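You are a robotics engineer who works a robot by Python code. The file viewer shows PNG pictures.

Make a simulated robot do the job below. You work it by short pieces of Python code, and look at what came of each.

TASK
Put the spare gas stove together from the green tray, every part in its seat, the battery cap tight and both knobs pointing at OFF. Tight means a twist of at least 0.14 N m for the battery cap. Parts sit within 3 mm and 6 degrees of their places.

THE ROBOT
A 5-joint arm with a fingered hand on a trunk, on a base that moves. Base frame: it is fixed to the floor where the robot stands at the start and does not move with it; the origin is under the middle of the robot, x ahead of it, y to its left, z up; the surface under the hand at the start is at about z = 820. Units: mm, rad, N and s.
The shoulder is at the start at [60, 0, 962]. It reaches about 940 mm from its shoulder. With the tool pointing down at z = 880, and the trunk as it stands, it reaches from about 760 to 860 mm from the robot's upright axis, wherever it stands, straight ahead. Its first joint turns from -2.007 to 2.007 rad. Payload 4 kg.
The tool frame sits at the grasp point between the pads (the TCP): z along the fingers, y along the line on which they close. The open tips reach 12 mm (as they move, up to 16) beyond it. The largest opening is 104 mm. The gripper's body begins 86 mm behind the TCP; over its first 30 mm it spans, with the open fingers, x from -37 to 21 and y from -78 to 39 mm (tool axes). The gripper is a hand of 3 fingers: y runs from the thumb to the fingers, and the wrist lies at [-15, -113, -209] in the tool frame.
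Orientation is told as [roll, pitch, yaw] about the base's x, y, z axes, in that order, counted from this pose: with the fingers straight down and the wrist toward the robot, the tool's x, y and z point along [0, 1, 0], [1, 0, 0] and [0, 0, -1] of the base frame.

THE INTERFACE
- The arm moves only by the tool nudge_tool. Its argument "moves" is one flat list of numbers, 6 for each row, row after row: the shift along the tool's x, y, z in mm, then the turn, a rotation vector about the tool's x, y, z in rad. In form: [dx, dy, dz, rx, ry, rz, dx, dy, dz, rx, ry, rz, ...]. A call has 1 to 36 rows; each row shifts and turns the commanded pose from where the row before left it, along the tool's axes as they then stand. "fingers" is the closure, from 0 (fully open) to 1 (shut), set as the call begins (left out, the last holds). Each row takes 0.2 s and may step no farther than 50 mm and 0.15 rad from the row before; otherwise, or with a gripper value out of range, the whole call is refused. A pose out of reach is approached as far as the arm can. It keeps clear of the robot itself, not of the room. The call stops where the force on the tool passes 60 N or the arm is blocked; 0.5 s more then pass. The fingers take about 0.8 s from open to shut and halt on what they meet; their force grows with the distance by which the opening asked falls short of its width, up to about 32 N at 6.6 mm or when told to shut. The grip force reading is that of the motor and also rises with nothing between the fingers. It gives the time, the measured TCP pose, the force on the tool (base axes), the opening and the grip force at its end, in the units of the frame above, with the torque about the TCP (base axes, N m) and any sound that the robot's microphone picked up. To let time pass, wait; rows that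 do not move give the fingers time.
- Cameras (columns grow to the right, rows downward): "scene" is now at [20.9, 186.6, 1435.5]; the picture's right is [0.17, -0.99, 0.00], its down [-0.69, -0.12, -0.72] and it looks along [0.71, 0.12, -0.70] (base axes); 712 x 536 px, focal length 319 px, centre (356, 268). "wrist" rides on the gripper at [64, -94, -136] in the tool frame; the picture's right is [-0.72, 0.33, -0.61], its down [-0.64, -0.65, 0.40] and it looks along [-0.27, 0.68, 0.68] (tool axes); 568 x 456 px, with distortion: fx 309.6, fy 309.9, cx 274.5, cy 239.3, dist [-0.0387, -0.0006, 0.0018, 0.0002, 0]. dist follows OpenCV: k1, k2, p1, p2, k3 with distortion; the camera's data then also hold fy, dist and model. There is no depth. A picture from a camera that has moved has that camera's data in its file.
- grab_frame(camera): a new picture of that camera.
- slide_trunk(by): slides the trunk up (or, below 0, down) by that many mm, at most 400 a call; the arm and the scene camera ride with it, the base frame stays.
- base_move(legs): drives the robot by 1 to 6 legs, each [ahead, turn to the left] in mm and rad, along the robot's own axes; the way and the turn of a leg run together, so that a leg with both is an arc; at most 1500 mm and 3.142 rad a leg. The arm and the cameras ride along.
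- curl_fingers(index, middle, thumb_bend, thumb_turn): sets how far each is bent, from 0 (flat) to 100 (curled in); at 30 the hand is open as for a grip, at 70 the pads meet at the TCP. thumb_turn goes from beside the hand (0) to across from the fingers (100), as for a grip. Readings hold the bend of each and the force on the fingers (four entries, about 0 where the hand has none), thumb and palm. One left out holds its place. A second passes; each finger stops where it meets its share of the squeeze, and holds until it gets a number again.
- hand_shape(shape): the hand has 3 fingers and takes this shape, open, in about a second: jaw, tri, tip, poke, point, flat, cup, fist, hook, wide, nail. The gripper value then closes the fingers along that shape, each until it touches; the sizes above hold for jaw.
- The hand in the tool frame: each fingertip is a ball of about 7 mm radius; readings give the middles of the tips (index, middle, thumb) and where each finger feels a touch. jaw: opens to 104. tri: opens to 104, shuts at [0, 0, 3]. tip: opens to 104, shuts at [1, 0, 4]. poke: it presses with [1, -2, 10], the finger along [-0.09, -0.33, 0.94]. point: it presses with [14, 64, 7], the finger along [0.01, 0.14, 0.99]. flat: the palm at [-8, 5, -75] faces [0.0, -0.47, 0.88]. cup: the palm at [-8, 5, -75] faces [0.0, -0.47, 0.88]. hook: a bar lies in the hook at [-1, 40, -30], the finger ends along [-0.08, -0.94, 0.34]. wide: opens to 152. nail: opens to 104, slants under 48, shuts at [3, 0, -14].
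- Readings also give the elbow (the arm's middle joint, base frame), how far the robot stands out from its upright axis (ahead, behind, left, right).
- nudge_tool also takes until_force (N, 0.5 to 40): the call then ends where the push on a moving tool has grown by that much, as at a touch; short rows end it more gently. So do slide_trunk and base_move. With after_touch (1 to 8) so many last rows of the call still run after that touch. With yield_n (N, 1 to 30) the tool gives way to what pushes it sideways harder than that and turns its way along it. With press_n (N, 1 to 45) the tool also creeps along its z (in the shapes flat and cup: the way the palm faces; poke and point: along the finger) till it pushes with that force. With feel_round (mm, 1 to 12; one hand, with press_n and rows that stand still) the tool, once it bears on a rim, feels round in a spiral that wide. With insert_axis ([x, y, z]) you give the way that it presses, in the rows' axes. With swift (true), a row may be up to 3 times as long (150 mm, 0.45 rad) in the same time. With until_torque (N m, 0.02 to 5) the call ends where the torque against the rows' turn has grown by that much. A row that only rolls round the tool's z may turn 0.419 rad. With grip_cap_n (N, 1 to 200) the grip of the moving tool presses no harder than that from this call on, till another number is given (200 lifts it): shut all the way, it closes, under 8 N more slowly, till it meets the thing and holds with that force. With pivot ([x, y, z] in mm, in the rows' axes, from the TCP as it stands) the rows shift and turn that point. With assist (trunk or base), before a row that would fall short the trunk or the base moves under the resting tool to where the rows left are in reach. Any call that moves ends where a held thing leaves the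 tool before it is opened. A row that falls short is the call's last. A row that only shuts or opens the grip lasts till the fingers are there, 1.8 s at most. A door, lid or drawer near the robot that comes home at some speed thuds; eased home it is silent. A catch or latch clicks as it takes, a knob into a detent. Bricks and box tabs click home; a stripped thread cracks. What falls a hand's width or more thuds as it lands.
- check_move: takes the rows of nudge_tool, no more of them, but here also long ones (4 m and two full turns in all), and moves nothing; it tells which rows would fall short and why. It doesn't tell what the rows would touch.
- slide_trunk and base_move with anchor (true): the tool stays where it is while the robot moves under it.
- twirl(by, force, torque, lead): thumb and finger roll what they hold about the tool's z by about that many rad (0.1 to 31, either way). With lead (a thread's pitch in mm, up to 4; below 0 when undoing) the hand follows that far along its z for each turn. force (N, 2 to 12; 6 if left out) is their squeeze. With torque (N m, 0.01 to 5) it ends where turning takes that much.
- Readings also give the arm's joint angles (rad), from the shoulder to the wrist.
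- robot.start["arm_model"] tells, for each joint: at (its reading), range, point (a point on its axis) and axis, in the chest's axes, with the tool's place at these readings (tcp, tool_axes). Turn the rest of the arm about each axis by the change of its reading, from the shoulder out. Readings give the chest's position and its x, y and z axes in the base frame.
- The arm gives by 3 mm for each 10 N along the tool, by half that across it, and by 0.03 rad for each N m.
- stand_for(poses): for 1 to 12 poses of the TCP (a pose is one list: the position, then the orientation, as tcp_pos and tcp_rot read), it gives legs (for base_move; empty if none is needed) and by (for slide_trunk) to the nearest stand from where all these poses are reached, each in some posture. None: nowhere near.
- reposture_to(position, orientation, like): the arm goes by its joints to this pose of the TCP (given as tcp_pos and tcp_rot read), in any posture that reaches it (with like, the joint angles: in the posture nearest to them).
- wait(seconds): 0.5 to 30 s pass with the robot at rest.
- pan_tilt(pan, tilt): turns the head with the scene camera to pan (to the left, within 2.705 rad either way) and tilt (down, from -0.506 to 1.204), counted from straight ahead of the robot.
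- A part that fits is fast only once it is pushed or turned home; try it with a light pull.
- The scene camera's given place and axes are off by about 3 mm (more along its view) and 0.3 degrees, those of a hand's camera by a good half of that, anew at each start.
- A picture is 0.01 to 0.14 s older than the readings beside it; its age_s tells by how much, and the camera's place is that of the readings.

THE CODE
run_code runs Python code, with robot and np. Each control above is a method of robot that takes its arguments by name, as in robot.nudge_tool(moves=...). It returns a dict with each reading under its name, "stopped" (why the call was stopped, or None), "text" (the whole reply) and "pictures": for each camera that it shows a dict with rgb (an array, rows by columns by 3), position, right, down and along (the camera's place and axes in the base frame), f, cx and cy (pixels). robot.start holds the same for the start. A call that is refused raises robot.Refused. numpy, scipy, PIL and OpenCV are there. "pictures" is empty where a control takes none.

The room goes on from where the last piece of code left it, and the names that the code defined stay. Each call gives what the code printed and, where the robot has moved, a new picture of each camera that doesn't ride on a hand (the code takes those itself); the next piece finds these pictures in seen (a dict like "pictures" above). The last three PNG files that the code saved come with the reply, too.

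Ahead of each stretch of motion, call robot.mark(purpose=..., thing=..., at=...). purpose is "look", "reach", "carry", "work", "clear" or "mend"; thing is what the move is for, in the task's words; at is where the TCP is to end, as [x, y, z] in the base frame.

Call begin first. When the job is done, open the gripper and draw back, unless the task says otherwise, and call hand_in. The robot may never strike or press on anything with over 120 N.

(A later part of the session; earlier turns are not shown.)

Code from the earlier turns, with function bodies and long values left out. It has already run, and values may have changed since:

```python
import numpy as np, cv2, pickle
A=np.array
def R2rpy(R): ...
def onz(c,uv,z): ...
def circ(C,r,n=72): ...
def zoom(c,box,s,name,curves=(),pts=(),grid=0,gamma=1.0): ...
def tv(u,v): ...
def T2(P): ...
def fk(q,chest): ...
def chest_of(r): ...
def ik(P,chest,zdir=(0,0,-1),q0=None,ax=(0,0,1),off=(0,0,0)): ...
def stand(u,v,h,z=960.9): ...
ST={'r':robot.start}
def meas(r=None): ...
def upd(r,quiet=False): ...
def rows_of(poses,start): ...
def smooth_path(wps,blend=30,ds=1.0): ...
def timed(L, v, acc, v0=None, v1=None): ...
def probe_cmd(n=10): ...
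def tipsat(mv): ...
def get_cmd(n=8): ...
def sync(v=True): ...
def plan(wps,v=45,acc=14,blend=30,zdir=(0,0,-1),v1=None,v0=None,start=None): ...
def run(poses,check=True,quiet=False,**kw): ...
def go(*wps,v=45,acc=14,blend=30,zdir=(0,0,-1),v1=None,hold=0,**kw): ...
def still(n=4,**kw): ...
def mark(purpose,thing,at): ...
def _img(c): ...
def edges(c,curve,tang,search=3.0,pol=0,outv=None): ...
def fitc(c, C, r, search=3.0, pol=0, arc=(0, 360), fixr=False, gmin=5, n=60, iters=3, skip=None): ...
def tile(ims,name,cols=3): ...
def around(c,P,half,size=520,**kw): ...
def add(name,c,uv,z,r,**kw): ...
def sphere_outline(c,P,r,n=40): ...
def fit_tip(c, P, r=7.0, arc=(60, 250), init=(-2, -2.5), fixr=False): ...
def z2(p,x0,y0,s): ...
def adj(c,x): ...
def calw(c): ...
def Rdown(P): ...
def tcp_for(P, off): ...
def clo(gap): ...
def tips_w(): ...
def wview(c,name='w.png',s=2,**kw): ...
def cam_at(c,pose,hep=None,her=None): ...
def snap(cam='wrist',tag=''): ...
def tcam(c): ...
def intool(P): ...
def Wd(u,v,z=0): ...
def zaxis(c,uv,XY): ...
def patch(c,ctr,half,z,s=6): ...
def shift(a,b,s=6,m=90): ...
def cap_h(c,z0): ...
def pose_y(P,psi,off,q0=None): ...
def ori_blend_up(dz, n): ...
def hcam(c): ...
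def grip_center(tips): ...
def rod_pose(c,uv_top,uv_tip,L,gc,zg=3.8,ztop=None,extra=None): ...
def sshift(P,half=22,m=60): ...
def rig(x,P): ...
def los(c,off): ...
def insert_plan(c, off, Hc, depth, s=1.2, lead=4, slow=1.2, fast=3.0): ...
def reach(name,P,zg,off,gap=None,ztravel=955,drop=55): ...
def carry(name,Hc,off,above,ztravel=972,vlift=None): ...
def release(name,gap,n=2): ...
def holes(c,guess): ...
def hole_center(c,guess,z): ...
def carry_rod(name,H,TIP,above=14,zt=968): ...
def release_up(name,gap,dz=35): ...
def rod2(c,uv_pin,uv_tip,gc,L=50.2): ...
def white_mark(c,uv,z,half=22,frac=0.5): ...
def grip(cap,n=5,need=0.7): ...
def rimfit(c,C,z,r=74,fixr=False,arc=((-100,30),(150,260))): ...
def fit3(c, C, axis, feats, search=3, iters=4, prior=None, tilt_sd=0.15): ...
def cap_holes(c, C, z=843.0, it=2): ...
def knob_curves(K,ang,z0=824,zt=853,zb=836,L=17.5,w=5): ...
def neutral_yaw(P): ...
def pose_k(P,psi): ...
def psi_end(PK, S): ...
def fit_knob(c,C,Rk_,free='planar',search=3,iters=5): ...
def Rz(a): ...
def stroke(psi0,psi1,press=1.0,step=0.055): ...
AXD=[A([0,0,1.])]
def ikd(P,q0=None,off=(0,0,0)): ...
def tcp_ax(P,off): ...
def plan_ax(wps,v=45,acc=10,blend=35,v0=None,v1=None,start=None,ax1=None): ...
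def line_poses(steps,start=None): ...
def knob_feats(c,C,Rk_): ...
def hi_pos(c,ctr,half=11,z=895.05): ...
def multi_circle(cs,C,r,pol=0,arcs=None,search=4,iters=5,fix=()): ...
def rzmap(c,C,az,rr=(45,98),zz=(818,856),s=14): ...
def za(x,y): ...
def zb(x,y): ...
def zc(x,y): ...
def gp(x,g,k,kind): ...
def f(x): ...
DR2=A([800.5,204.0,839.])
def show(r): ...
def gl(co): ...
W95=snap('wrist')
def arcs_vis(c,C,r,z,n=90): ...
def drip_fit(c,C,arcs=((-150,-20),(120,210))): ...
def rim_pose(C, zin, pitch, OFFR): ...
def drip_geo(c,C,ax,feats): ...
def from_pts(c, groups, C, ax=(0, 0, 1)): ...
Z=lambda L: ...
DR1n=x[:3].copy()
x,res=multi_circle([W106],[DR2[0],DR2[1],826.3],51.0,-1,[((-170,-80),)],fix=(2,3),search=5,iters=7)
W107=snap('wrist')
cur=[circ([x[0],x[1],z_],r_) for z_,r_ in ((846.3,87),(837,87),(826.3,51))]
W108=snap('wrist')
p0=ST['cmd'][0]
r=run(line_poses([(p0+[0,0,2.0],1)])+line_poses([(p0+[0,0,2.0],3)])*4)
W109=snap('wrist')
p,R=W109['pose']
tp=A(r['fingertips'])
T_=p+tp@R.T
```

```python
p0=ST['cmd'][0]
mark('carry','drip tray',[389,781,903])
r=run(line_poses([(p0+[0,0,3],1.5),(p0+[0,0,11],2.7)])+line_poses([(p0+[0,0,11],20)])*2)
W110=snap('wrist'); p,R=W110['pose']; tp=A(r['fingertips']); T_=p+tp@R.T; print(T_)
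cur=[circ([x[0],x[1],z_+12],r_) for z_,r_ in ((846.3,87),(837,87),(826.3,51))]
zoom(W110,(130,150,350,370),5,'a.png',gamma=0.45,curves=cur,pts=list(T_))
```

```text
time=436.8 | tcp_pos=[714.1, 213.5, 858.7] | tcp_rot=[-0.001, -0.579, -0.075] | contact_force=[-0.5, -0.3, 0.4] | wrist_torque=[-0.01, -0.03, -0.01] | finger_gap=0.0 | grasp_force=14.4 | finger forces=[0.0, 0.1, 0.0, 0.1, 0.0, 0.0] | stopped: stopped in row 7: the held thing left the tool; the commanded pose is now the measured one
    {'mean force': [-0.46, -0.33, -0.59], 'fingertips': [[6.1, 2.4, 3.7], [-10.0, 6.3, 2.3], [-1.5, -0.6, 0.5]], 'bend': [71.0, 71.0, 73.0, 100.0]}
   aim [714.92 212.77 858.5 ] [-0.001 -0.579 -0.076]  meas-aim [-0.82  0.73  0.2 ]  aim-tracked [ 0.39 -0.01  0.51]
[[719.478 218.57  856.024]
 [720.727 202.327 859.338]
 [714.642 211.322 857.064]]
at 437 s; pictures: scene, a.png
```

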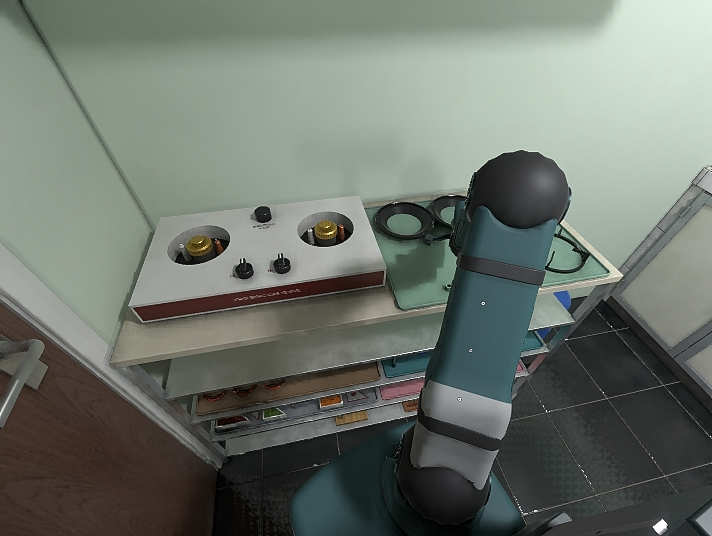

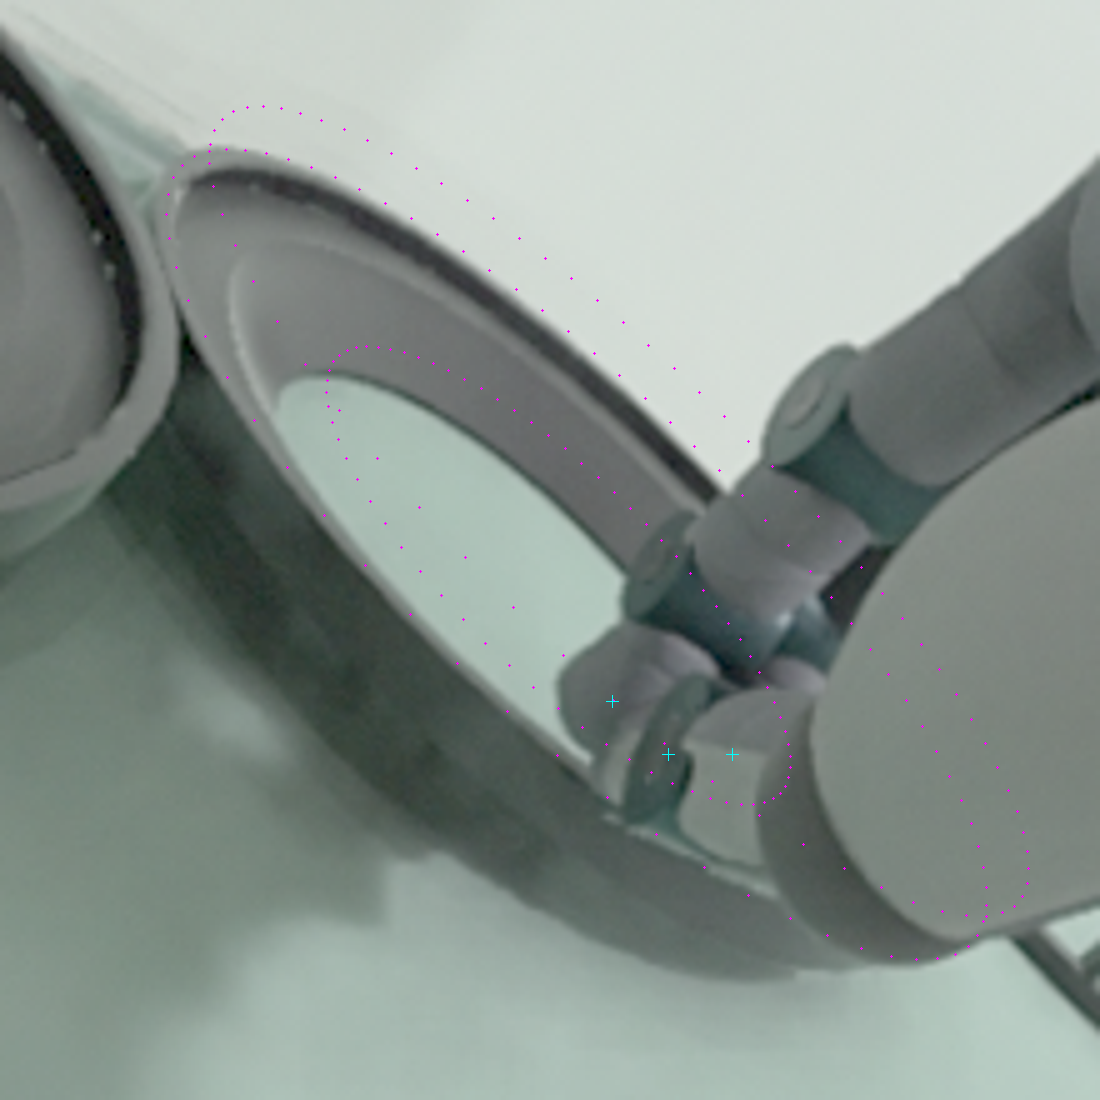

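```python
def tool_pt(c,uv,xp):
    p,R=c['pose']; Pz=onz(c,A(uv,float),c['position'][2]-50); d=R.T@(Pz-c['position']); o=R.T@(c['position']-p); return o+d*(xp-o[0])/d[0]
Zf=lambda x,y:(130+x/5-.5,150+y/5-.5)
for xp in (12,14,16): print(xp,'DIP',tool_pt(W109,Zf(660,555),xp),'PIP',tool_pt(W109,Zf(806,398),xp))
for xp in (8,10,12): print(xp,'IP',tool_pt(W109,Zf(634,778),xp),'IP wide',tool_pt(W95,(231,406),xp))
for xp in (6,8): print('DIP axis',tool_pt(W109,Zf(700,585),xp),'PIP axis',tool_pt(W109,Zf(860,440),xp))
W111=snap('wrist')
x,res=multi_circle([W111],[DR2[0],DR2[1],826.3],51.0,-1,[((-170,-80),)],fix=(2,3),search=5,iters=7); print(x,res); DR2n=x[:3].copy()
zoom(W109,(220,190,340,350),8,'a.png',gamma=0.45)
wview(W111,'w.png',2,gamma=0.6,curves=[circ([x[0],x[1],846.3],87),circ([x[0],x[1],826.3],51),circ([DR1n[0],DR1n[1],846.3],87),circ(DR1n,51)])
```

```text
12 DIP [12.    17.177 -4.   ] PIP [ 12.     33.277 -22.958]
14 DIP [14.    12.741 -9.181] PIP [ 14.     28.207 -27.392]
16 DIP [ 16.      8.305 -14.362] PIP [ 16.     23.137 -31.827]
8 IP [  8.    -15.885 -14.667] IP wide [  8.    -65.253 -30.707]
10 IP [ 10.    -18.79  -19.081] IP wide [ 10.    -66.357 -34.535]
12 IP [ 12.    -21.696 -23.494] IP wide [ 12.    -67.461 -38.363]
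DIP axis [ 6.    17.259 -4.467] PIP axis [  6.     28.731 -27.788]
DIP axis [ 8.    13.289 -9.084] PIP axis [  8.     24.356 -31.584]
[805.218 207.996 826.3    51.   ] 0.04277270380041721
at 437 s; pictures: a.png, w.png
```

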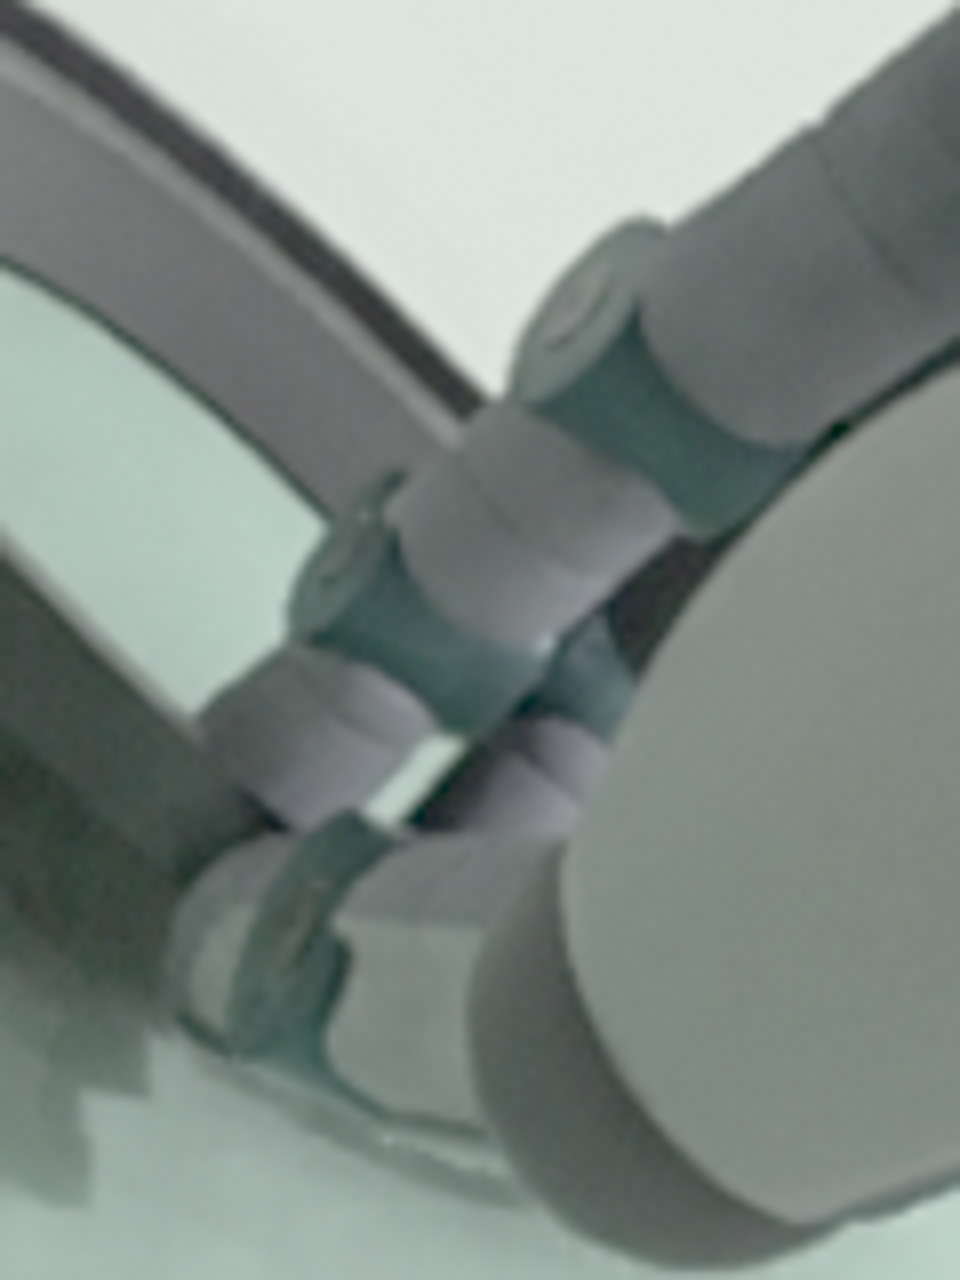

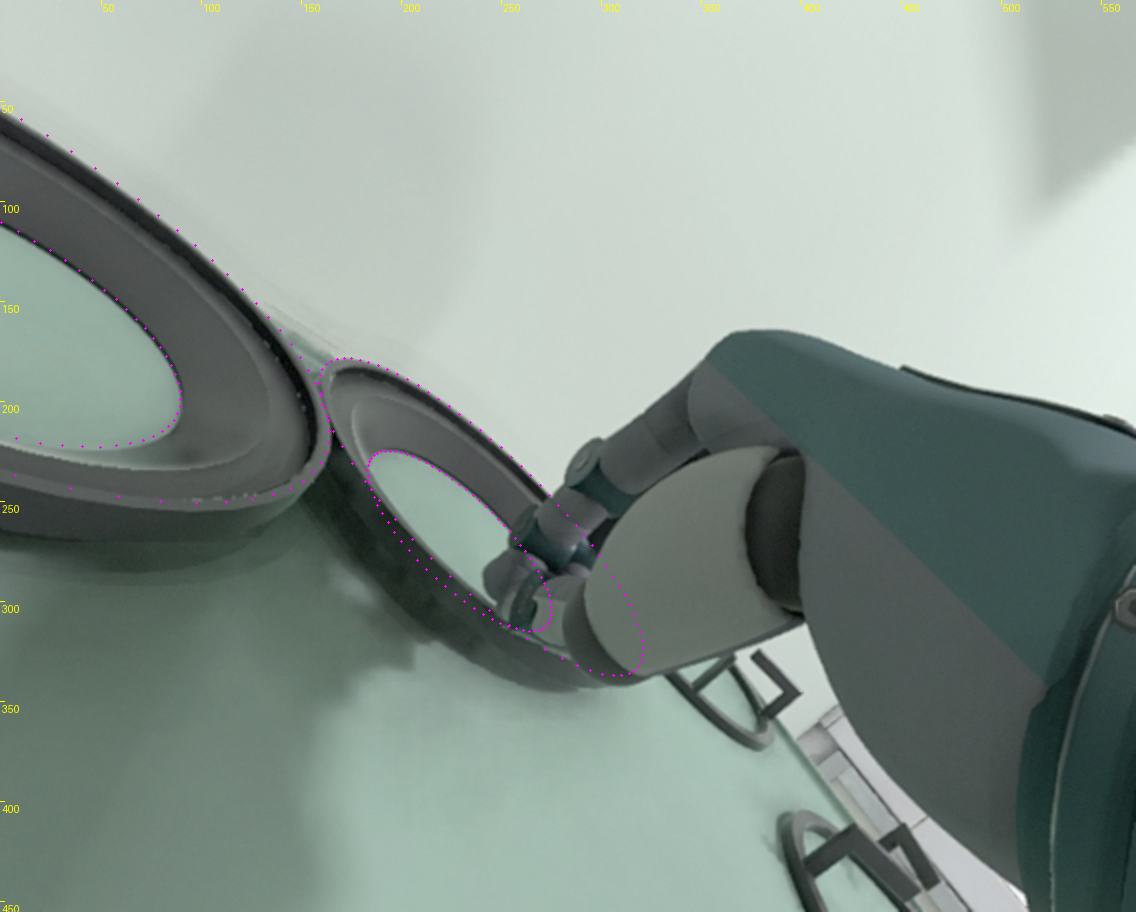

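```python
PITCH=np.radians(38); OFFR=A([-2.0,10.0,3.8]); dp=W111['pose'][0]-ST['cmd'][0]
G,Rg=rim_pose(DR2n-[dp[0],dp[1],0],846.0,PITCH,OFFR); d=Rg[:,1]*[1,1,0]; d/=np.linalg.norm(d); G=G-0.4*d
mark('mend','drip tray',G); print(G,ST['cmd'][0])
r=run(plan_ax([G+[0,0,15]],v=1.6,acc=1.2)+[],fingers=clo(11))
r=run(line_poses([(G+[0,0,11],2)]),quiet=True)
W112=snap('wrist'); p,R=W112['pose']; tp=A(r['fingertips']); T_=p+tp@R.T; print(tp,T_)
x,res=multi_circle([W112],DR2n,51.0,-1,[((-170,-90),)],fix=(2,3),search=5,iters=7); print(x,res,np.linalg.norm(T_[:,:2]-x[:2],axis=1))
cur=[circ([x[0],x[1],z_],r_) for z_,r_ in ((846.3,87),(837,87),(826.3,51))]
zoom(W112,(130,160,350,380),5,'a.png',gamma=0.45,curves=cur,pts=list(T_))
```

```text
[719.291 216.048 842.838] [714.922 212.769 858.5  ]
time=438.1 | tcp_pos=[719.4, 216.5, 857.2] | tcp_rot=[0.002, -0.659, -0.075] | contact_force=[-0.4, -0.6, 0.3] | wrist_torque=[0.0, 0.03, 0.01] | finger_gap=11.4 | grasp_force=0.1 | finger forces=[0.0, 0.1, 0.0, 0.1, 0.1, 0.0] | stopped: None
    {'fingertips': [[6.0, 12.6, 4.3], [-11.0, 13.4, 3.5], [0.3, -13.4, 2.8]], 'bend': [66.0, 66.0, 66.0, 100.0]}
[[  6.   12.6   4.3]
 [-11.   13.4   3.5]
 [  0.3 -13.4   2.8]] [[732.05  221.109 857.772]
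 [730.973 204.141 858.87 ]
 [710.259 216.98  842.979]]
[805.491 207.765 826.3    51.   ] 0.03989426493664193 [74.643 74.607 95.677]
at 439 s; pictures: scene, a.png
```

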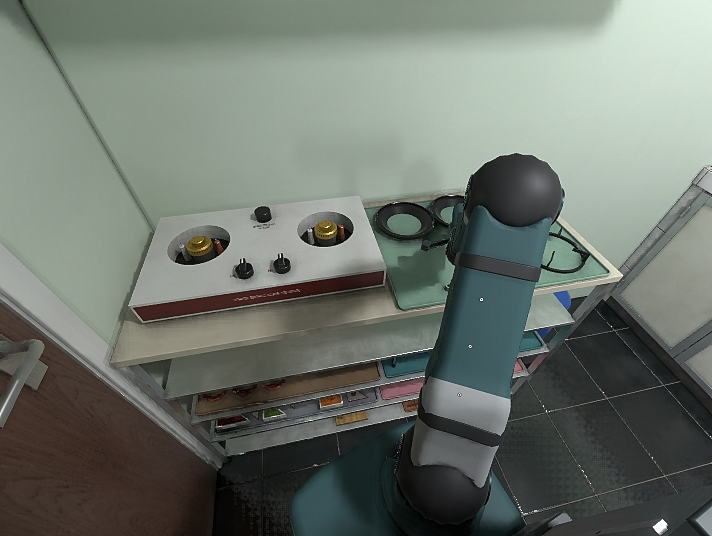

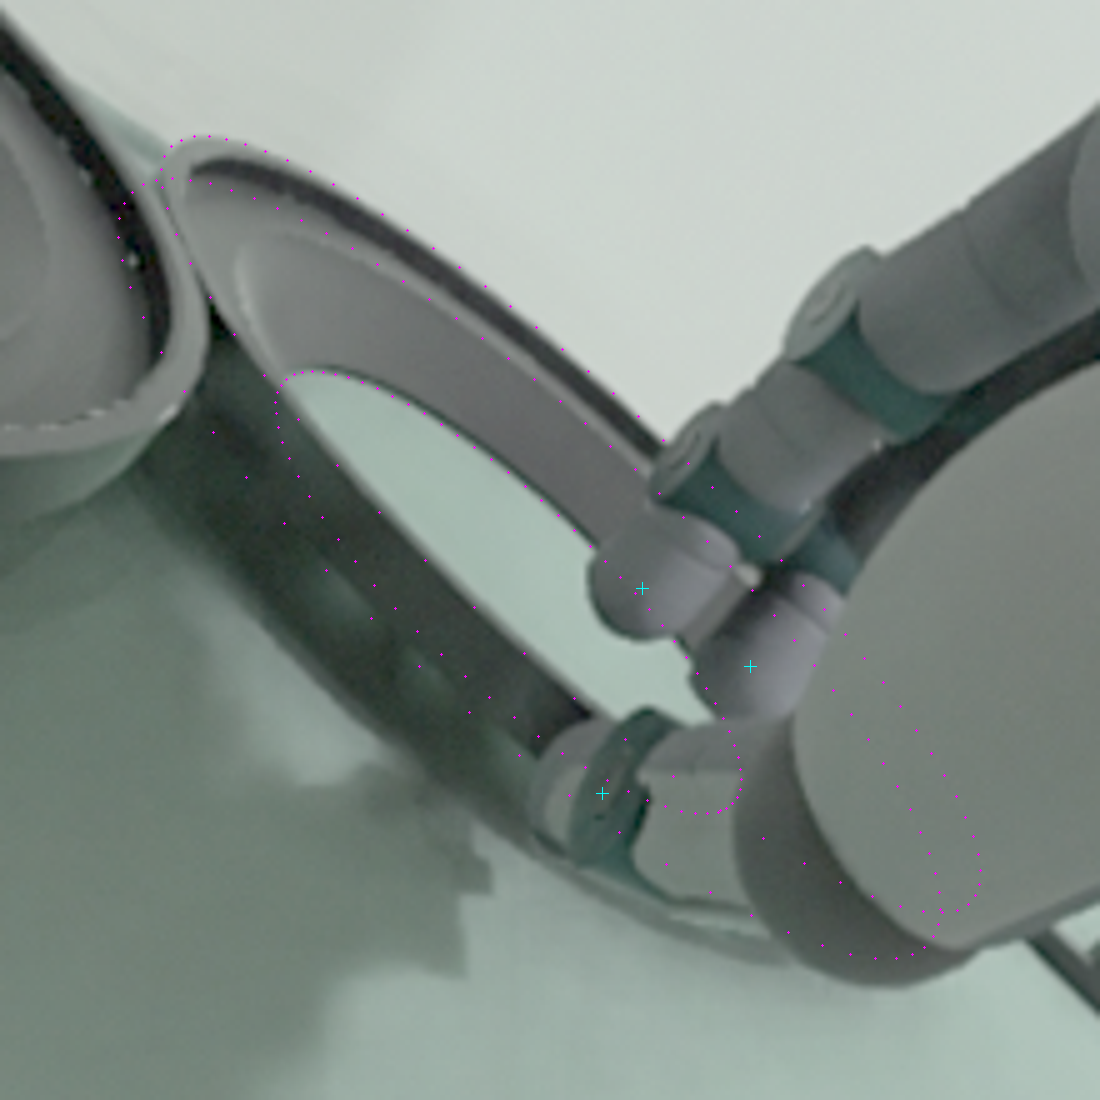

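```python
p0=ST['cmd'][0]
r=run(line_poses([(p0-[0,0,5],2.5),(p0-[0,0,7.8],1.4)]),quiet=True)
p1=ST['cmd'][0]
r=run([ST['cmd']]+line_poses([(p1-[0,0,1.1],0.6)])+line_poses([(p1-[0,0,1.1],2)])*2,fingers=1.0,grip_cap_n=7)
W113=snap('wrist'); p,R=W113['pose']; tp=A(r['fingertips']); T_=p+tp@R.T; print(T_)
def touches(r,R):
    for t,c_ in zip(r['fingertips'],r.get('touch',[None]*3)):
        if c_ is not None:
            o=R@(A(c_)-A(t)); d=R[:,1]*[1,1,0]; d/=np.linalg.norm(d); print('   offset along/up',round(o@d,1),round(o[2],1))
touches(r,R)
zoom(W113,(130,160,350,380),5,'a.png',gamma=0.45,curves=cur,pts=list(T_))
```

```text
time=441.8 | tcp_pos=[720.2, 216.2, 846.0] | tcp_rot=[0.0, -0.659, -0.074] | contact_force=[1.0, 0.7, 0.4] | wrist_torque=[0.0, 0.03, 0.0] | finger_gap=4.7 | grasp_force=6.8 | finger forces=[4.1, 2.1, 0.0, 0.1, 5.4, 0.0] | stopped: None
    {'mean force': [-0.22, 0.08, 1.62], 'touch': [[6.6, 3.8, 2.8], [-12.2, 3.3, 2.6], [1.0, -2.6, 5.3]], 'fingertips': [[6.4, 7.0, 3.6], [-10.9, 9.5, 4.4], [0.5, -8.2, 1.9]], 'bend': [70.0, 69.0, 68.0, 100.0]}
[[727.378 221.654 847.046]
 [728.601 204.222 847.94 ]
 [713.952 216.704 839.048]]
   offset along/up -3.0 -1.3
   offset along/up -6.0 -2.4
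   offset along/up 6.5 0.8
at 442 s; pictures: scene, a.png
```

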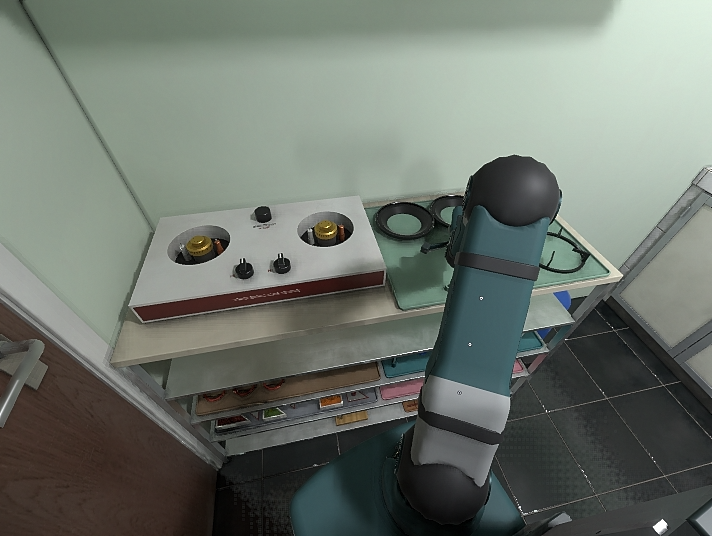

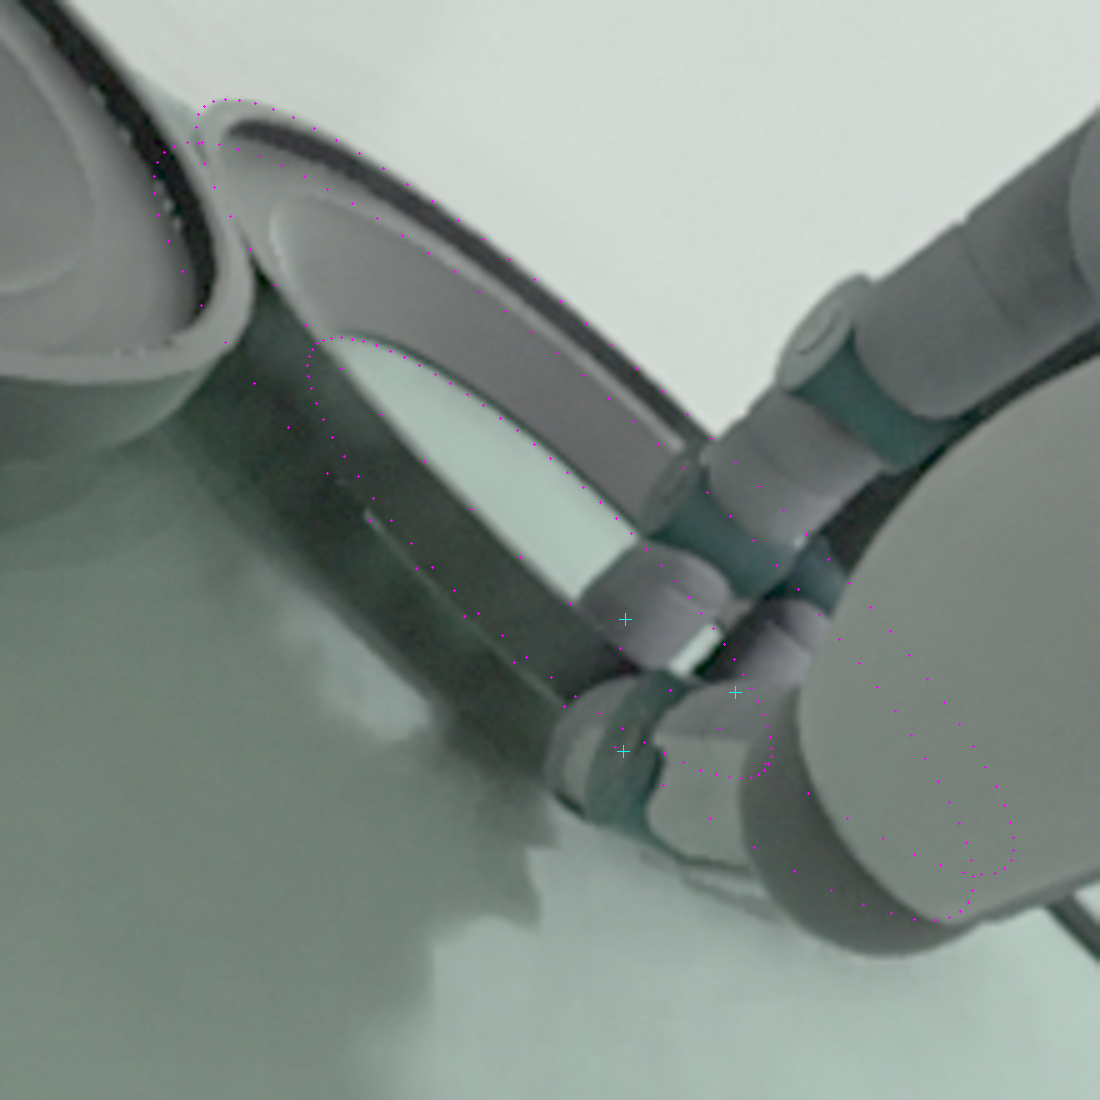

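```python
p0=ST['cmd'][0]
r=run([ST['cmd']]+line_poses([(p0-[0,0,1.3],1.3)])*2,fingers=clo(7.5))
p1=ST['cmd'][0]
r=run(line_poses([(p1-[0,0,0.8],1)])*4,fingers=1.0,grip_cap_n=7)
W114=snap('wrist'); p,R=W114['pose']; tp=A(r['fingertips']); T_=p+tp@R.T; print(T_,ST['cmd'][0])
touches(r,R)
zoom(W114,(130,160,350,380),5,'a.png',gamma=0.45,curves=cur,pts=list(T_))
```

```text
time=442.5 | tcp_pos=[719.2, 215.7, 843.9] | tcp_rot=[0.0, -0.661, -0.074] | contact_force=[1.0, -0.5, 2.8] | wrist_torque=[-0.03, 0.01, 0.02] | finger_gap=5.9 | grasp_force=0.0 | finger forces=[0.7, 1.4, 0.1, 0.0, 0.2, 0.1] | stopped: None
    {'touch': [[7.2, 3.7, 2.2], [-15.2, 7.4, 8.9], None], 'fingertips': [[6.4, 8.9, 4.3], [-12.0, 10.0, 4.6], [0.0, -10.4, 2.0]], 'bend': [68.0, 67.0, 67.0, 100.0]}
time=443.5 | tcp_pos=[719.1, 215.3, 844.2] | tcp_rot=[0.0, -0.661, -0.074] | contact_force=[0.6, -0.7, 2.4] | wrist_torque=[-0.03, -0.06, 0.01] | finger_gap=5.0 | grasp_force=7.3 | finger forces=[3.0, 4.9, 0.0, 0.0, 4.4, 0.0] | stopped: None
    {'mean force': [0.57, -0.59, 2.87], 'touch': [[7.2, 4.0, 2.2], [-11.8, 7.0, 10.2], [0.2, -2.0, 4.1]], 'fingertips': [[5.0, 7.6, 3.8], [-10.5, 10.1, 3.9], [0.8, -8.2, 2.5]], 'bend': [70.0, 68.0, 68.0, 100.0]}
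[[727.782 219.936 844.645]
 [728.707 204.33  846.095]
 [714.259 216.694 835.951]] [719.291 216.048 842.838]
   offset along/up -3.8 -1.0
   offset along/up 1.4 -6.9
   offset along/up 5.9 2.6
at 444 s; pictures: scene, a.png
```

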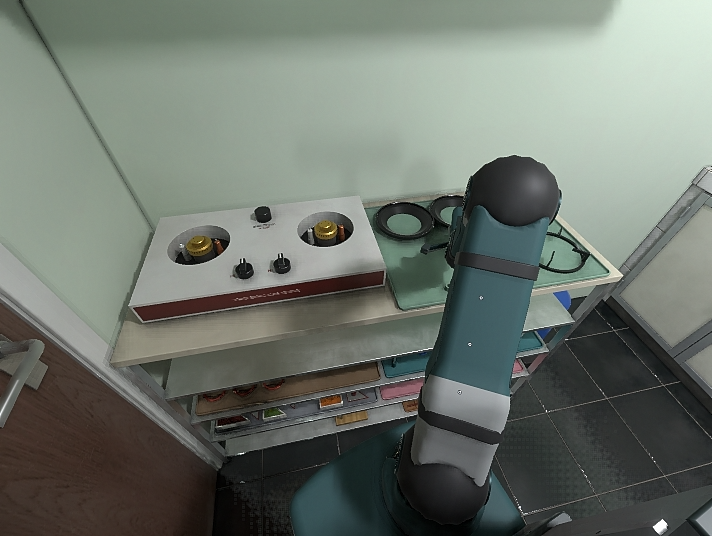

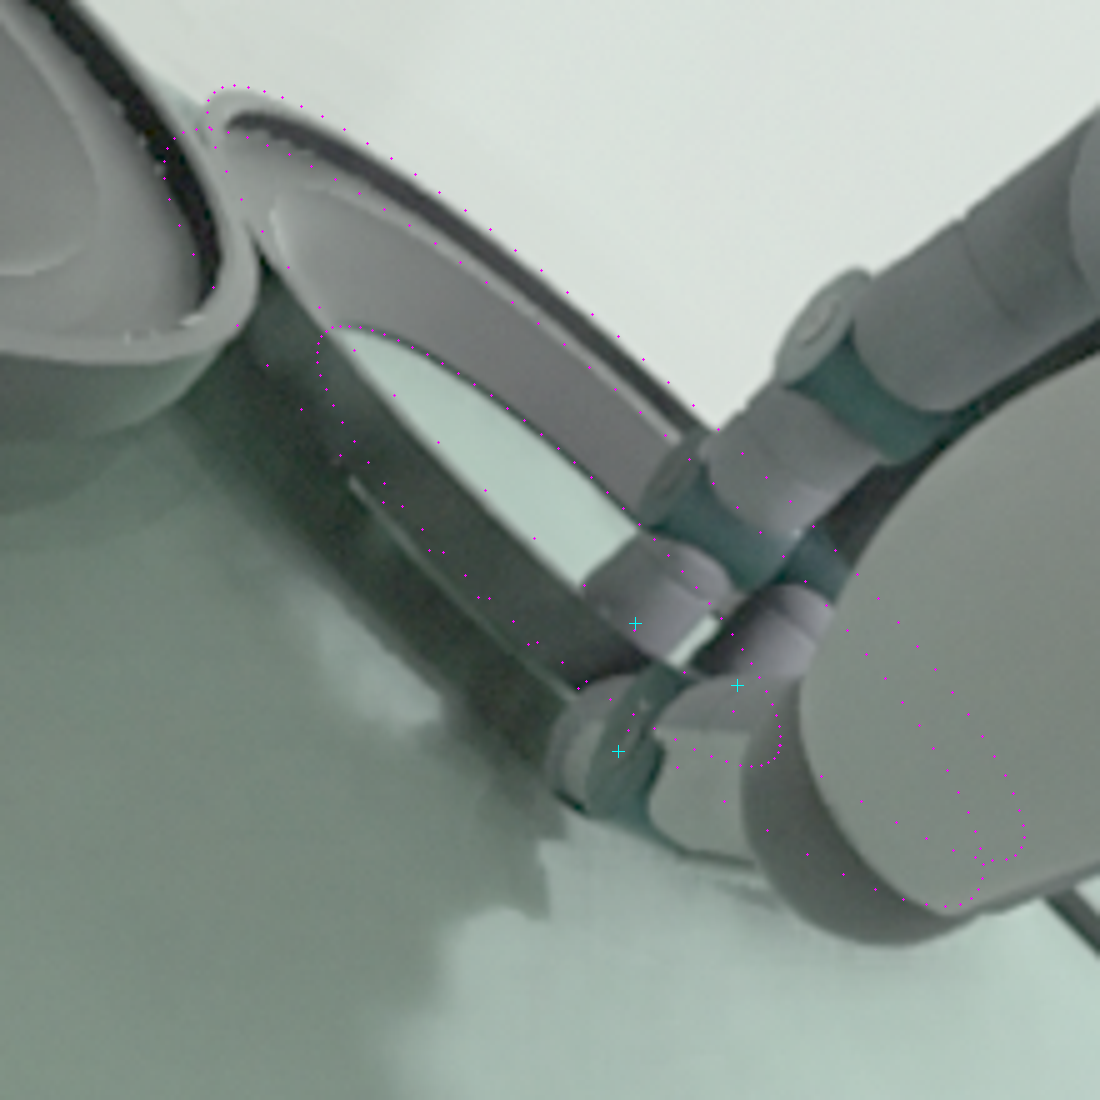

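```python
p0=ST['cmd'][0]
r=run(line_poses([(p0+[0,0,1.3],0.7)])+line_poses([(p0+[0,0,1.3],2)])*6,fingers=1.0,grip_cap_n=26)
W115=snap('wrist'); p,R=W115['pose']; tp=A(r['fingertips']); T_=p+tp@R.T; print(T_,ST['cmd'][0])
touches(r,R)
zoom(W115,(130,160,350,380),5,'a.png',gamma=0.45,curves=cur,pts=list(T_))
```

```text
time=444.8 | tcp_pos=[717.7, 217.0, 845.0] | tcp_rot=[0.0, -0.661, -0.074] | contact_force=[0.2, 0.0, 0.2] | wrist_torque=[0.04, 0.0, -0.04] | finger_gap=0.1 | grasp_force=25.6 | finger forces=[0.0, 0.0, 0.0, 0.1, 0.0, 0.1] | stopped: stopped in row 5: the held thing left the tool; the commanded pose is now the measured one
    {'mean force': [0.03, 0.26, 2.35], 'fingertips': [[6.1, 4.8, 4.0], [-11.6, 4.8, 4.1], [-1.4, 3.6, 0.0]], 'bend': [70.0, 70.0, 70.0, 100.0]}
   aim [718.83 216.22 844.9 ] [ 0.001 -0.663 -0.073]  meas-aim [-1.13  0.78  0.1 ]  aim-tracked [-0.46  0.17  0.76]
[[725.139 221.859 844.587]
 [723.93  204.2   844.49 ]
 [721.203 214.621 846.994]] [718.833 216.218 844.896]
at 445 s; pictures: scene, a.png
```

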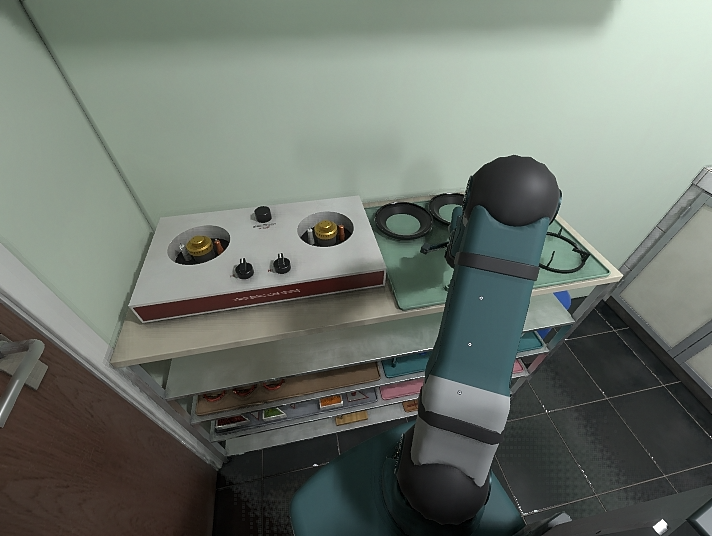

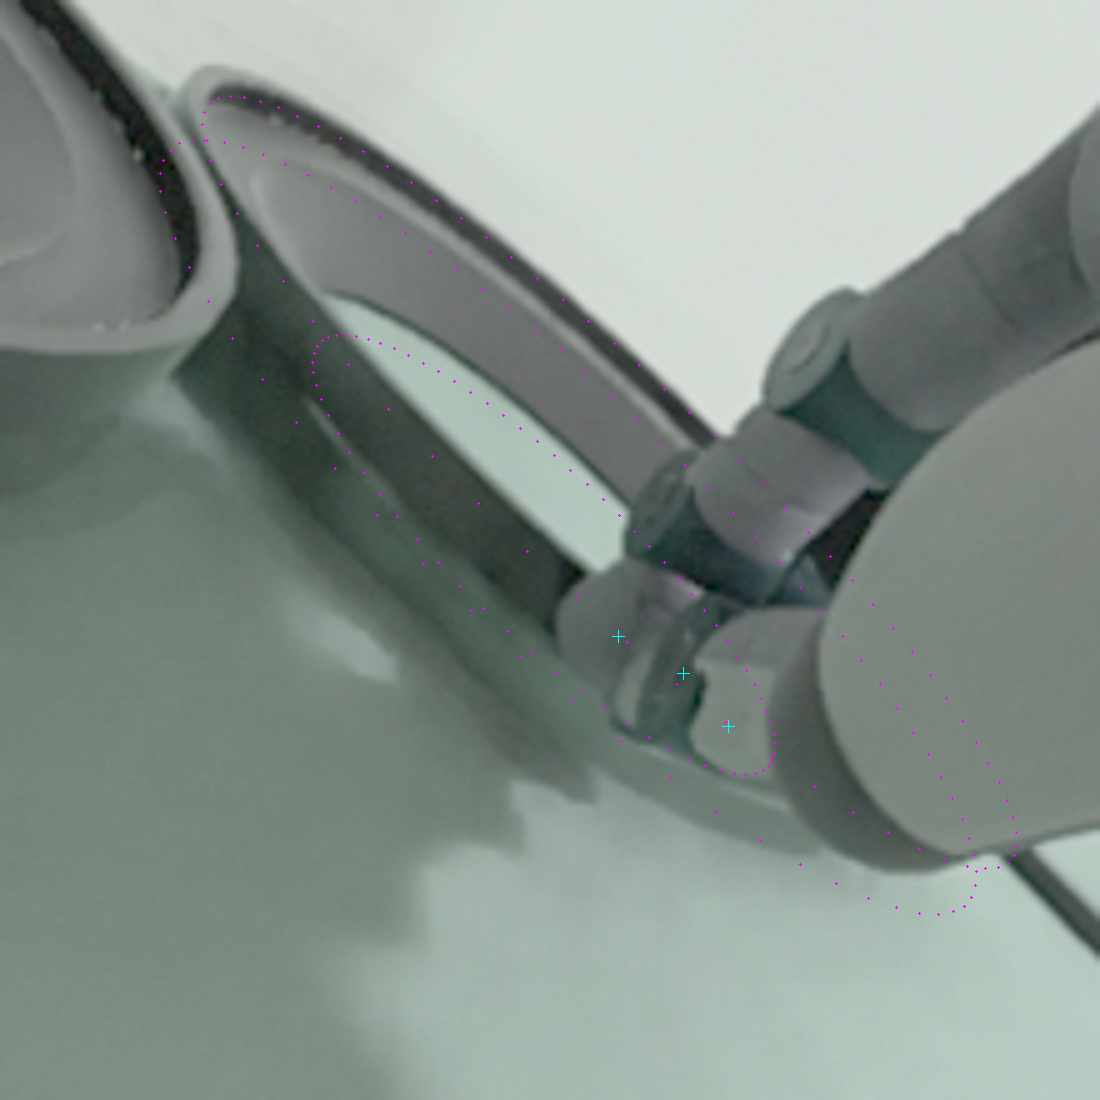

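```python
W116=snap('wrist')
best=None
for dx in (8,14,20,26):
  for dy in (-4,2,8):
    x,res=multi_circle([W116],DR2n+[dx,dy,0],86.9,1,[((-175,-125),(165,185))],fix=(2,3),search=4,iters=4) if False else multi_circle([W116],A([DR2n[0]+dx,DR2n[1]+dy,846.3]),86.9,1,[((-180,-110),(165,180))],fix=(2,3),search=4,iters=4)
    if best is None or res<best[1]: best=(x,res)
print(best,T2(best[0][:3])); x=best[0]
cur=[circ([x[0],x[1],z_],r_) for z_,r_ in ((846.3,87),(837,87),(826.3,51))]
zoom(W116,(130,160,350,380),5,'a.png',gamma=0.45,curves=cur)
for xp in (12,14): print('wide DIP',tool_pt(W95,(307.5,196),xp),'PIP',tool_pt(W95,(327,181),xp))
```

```text
(array([817.473, 211.549, 846.3  ,  86.9  ]), 0.06285483915476556) [ 829. -159.]
wide DIP [ 12.     65.526 -25.215] PIP [ 12.     66.895 -42.078]
wide DIP [ 14.     59.187 -29.561] PIP [ 14.     60.502 -45.76 ]
at 445 s; pictures: a.png
```

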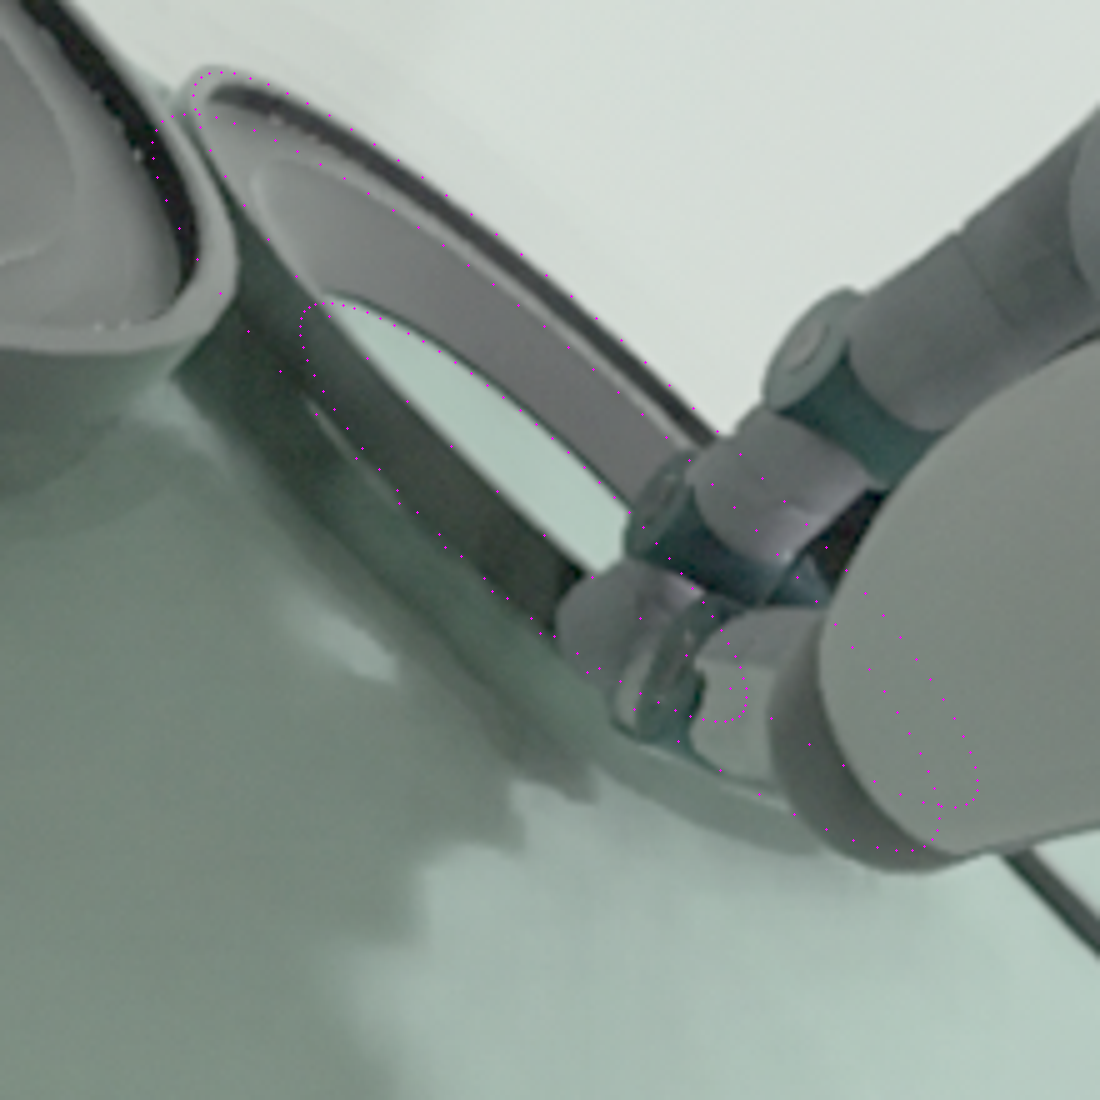

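```python
DR2n=A([819,212.8,826.3]); p0,Rc=ST['cmd']; d=Rc[:,1]*[1,1,0]; d/=np.linalg.norm(d)
AXW=A([0.14,-0.006,1]); AXW/=np.linalg.norm(AXW); OFFW=A([-1.4,-0.7,-6.2])
a_old=AXD[0].copy(); AXD[0]=AXW; G,Rg=tcp_ax([DR2n[0],DR2n[1],845.6],OFFW); print(G,R2rpy(Rg))
mark('mend','drip tray',G)
AXD[0]=a_old; ps=plan_ax([p0-2*d+[0,0,16]],v=8,acc=5,v1=8); AXD[0]=AXW
ps+=plan_ax([p0+[0,0,50],[G[0]-10,G[1],900]],v=22,acc=8,blend=30,v0=8,v1=4,start=ps[-1]); print(len(ps))
r=run(ps,grip_cap_n=12,fingers=0.5)
r=robot.hand_shape(shape='wide'); upd(r)
r=run(plan_ax([G+[0,0,35],G+[0,0,16]],v=9,acc=4,blend=10,v1=2),fingers=1-133/152)
W117=snap('wrist'); p,R=W117['pose']; tp=A(r['fingertips']); T_=p+tp@R.T; print(T_)
x,res=multi_circle([W117],DR2n,51.0,-1,[((-150,-20),(120,210))],fix=(2,3),search=7,iters=7); print(x,res,np.linalg.norm(T_[:,:2]-x[:2],axis=1))
y,res=multi_circle([W117],[x[0],x[1],846.3],86.9,1,[((-150,-60),(175,200))],fix=(2,3)); print(y,res)
wview(W117,'w.png',2,gamma=0.6,curves=[circ([x[0],x[1],846.3],87),circ([x[0],x[1],826.3],51)])
```

```text
[819.665 213.416 839.27 ] [-0.139 -0.006  0.127]
10
time=447.4 | tcp_pos=[809.7, 213.0, 900.2] | tcp_rot=[-0.138, -0.001, 0.127] | contact_force=[1.1, -0.5, 0.6] | wrist_torque=[0.01, 0.02, 0.02] | finger_gap=51.2 | grasp_force=0.0 | finger forces=[0.0, 0.1, 0.0, 0.0, 0.0, 0.0] | stopped: None
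    {'fingertips': [[5.9, 32.8, 4.1], [-11.3, 32.9, 3.6], [-0.7, -33.8, 3.6]], 'bend': [50.0, 50.0, 50.0, 100.0]}
time=448.3 | tcp_pos=[810.1, 213.0, 900.4] | tcp_rot=[-0.14, -0.007, 0.126] | contact_force=[0.7, -0.5, 0.3] | wrist_torque=[-0.02, 0.01, 0.0] | finger_gap=149.0 | grasp_force=0.0 | finger forces=[0.0, 0.1, 0.1, 0.1, 0.0, 0.0] | stopped: None
    {'fingertips': [[6.3, 81.5, -14.6], [-10.2, 79.2, -9.2], [0.5, -81.4, -13.9]], 'bend': [14.0, 19.0, 0.0, 100.0]}
time=450.1 | tcp_pos=[819.1, 212.3, 856.0] | tcp_rot=[-0.14, -0.007, 0.126] | contact_force=[0.1, -0.2, 0.1] | wrist_torque=[-0.01, 0.0, 0.01] | finger_gap=133.7 | grasp_force=0.0 | finger forces=[0.1, 0.0, 0.0, 0.0, 0.0, 0.1] | stopped: None
    {'fingertips': [[6.1, 73.0, -7.3], [-10.9, 73.3, -4.7], [0.0, -74.2, -7.6]], 'bend': [22.0, 22.0, 0.0, 100.0]}
[[891.191 228.992 861.872]
 [893.648 211.969 861.662]
 [745.904 204.565 862.152]]
[820.541 213.129 826.3    50.999] 0.14047418031318143 [72.409 73.117 75.126]
[820.672 213.022 846.3    86.9  ] 0.036610279114283314
at 450 s; pictures: scene, w.png
```

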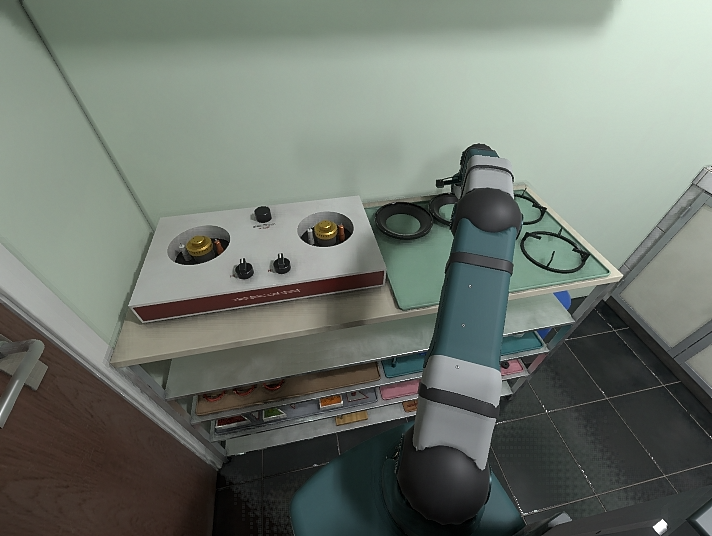

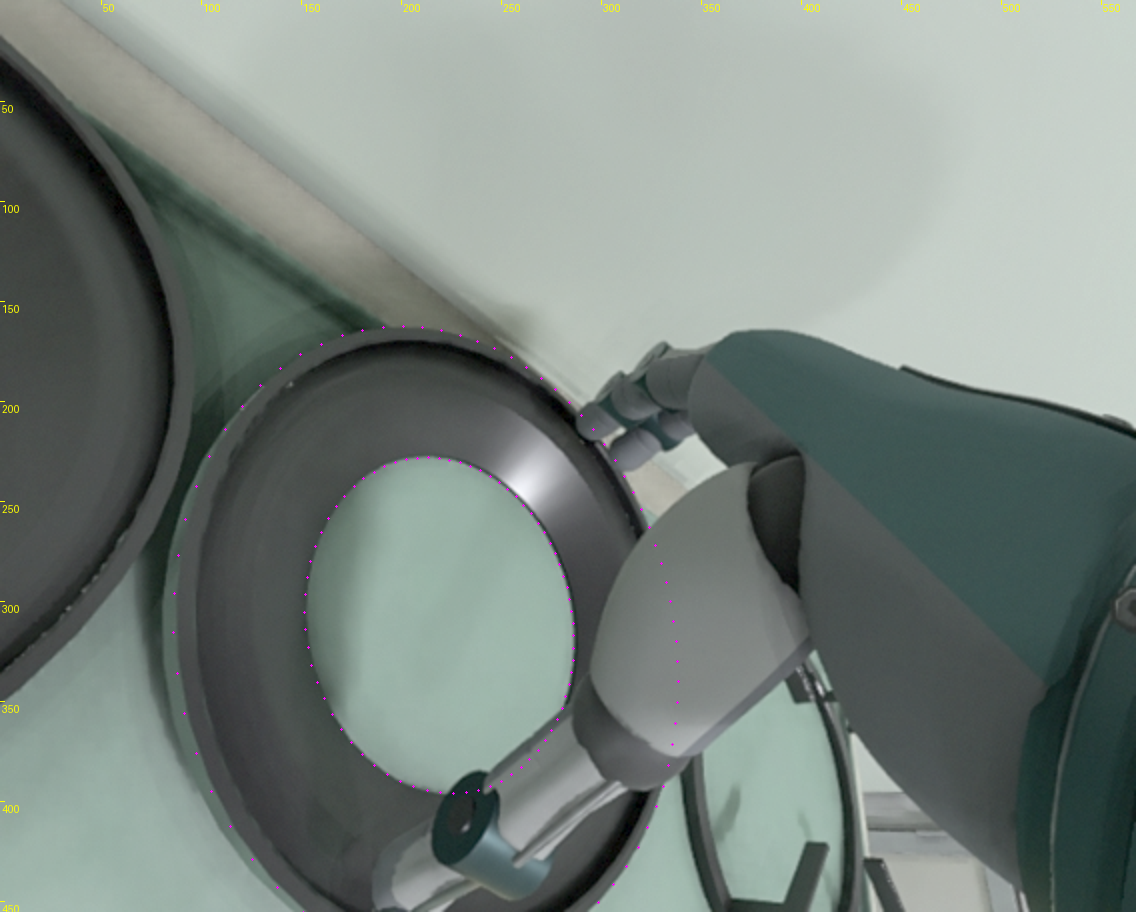

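```python
p0,Rc=ST['cmd']; d=Rc[:,1]*[1,1,0]; d/=np.linalg.norm(d)
mid_=(T_[:2].mean(0)+T_[2])/2; sh=(x[:3]-mid_)*[1,1,0]; print(sh)
G=p0+sh+[0,0,-17.6]
r=run(line_poses([(G+[0,0,9],3),(G+[0,0,-5],1.5)]),until_force=6,fingers=1-136.2/152)
W118=snap('wrist'); p,R=W118['pose']; tp=A(r['fingertips']); T_=p+tp@R.T; print(T_,ST['cmd'][0]); touches(r,R)
x,res=multi_circle([W118],x[:3],51.0,-1,[((-150,-20),(120,210))],fix=(2,3),search=4,iters=7); print(x,res,np.linalg.norm(T_[:,:2]-x[:2],axis=1))
zoom(W118,(70,130,400,456),4,'a.png',pts=list(T_),gamma=0.5)
```

```text
[ 1.379  0.606 -0.   ]
time=453.2 | tcp_pos=[822.2, 214.8, 838.5] | tcp_rot=[-0.14, -0.009, 0.126] | contact_force=[0.4, -0.1, 1.3] | wrist_torque=[0.04, 0.1, 0.01] | finger_gap=136.7 | grasp_force=0.1 | finger forces=[0.4, 0.2, 0.1, 0.0, 1.7, 0.0] | stopped: stopped in row 13: the force on the tool changed by as much as was asked; the commanded pose now lies on the row's line, as far along as the tool got
    {'touch': [None, None, [3.1, -79.0, -2.8]], 'fingertips': [[5.8, 74.6, -8.2], [-10.4, 74.7, -7.2], [-0.4, -75.7, -8.0]], 'bend': [21.0, 21.0, 0.0, 100.0]}
   aim [821.23 213.91 838.4 ] [-0.139 -0.006  0.128]  meas-aim [0.97 0.89 0.1 ]  aim-tracked [ 0.19 -0.11  5.73]
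[[894.607 230.325 846.635]
 [896.744 214.284 847.887]
 [746.291 205.211 846.328]] [821.233 213.908 838.405]
   offset along/up -3.3 -5.7
[818.892 214.096 826.3    51.   ] 0.11357501167186723 [77.435 77.851 73.143]
at 453 s; pictures: scene, a.png
```

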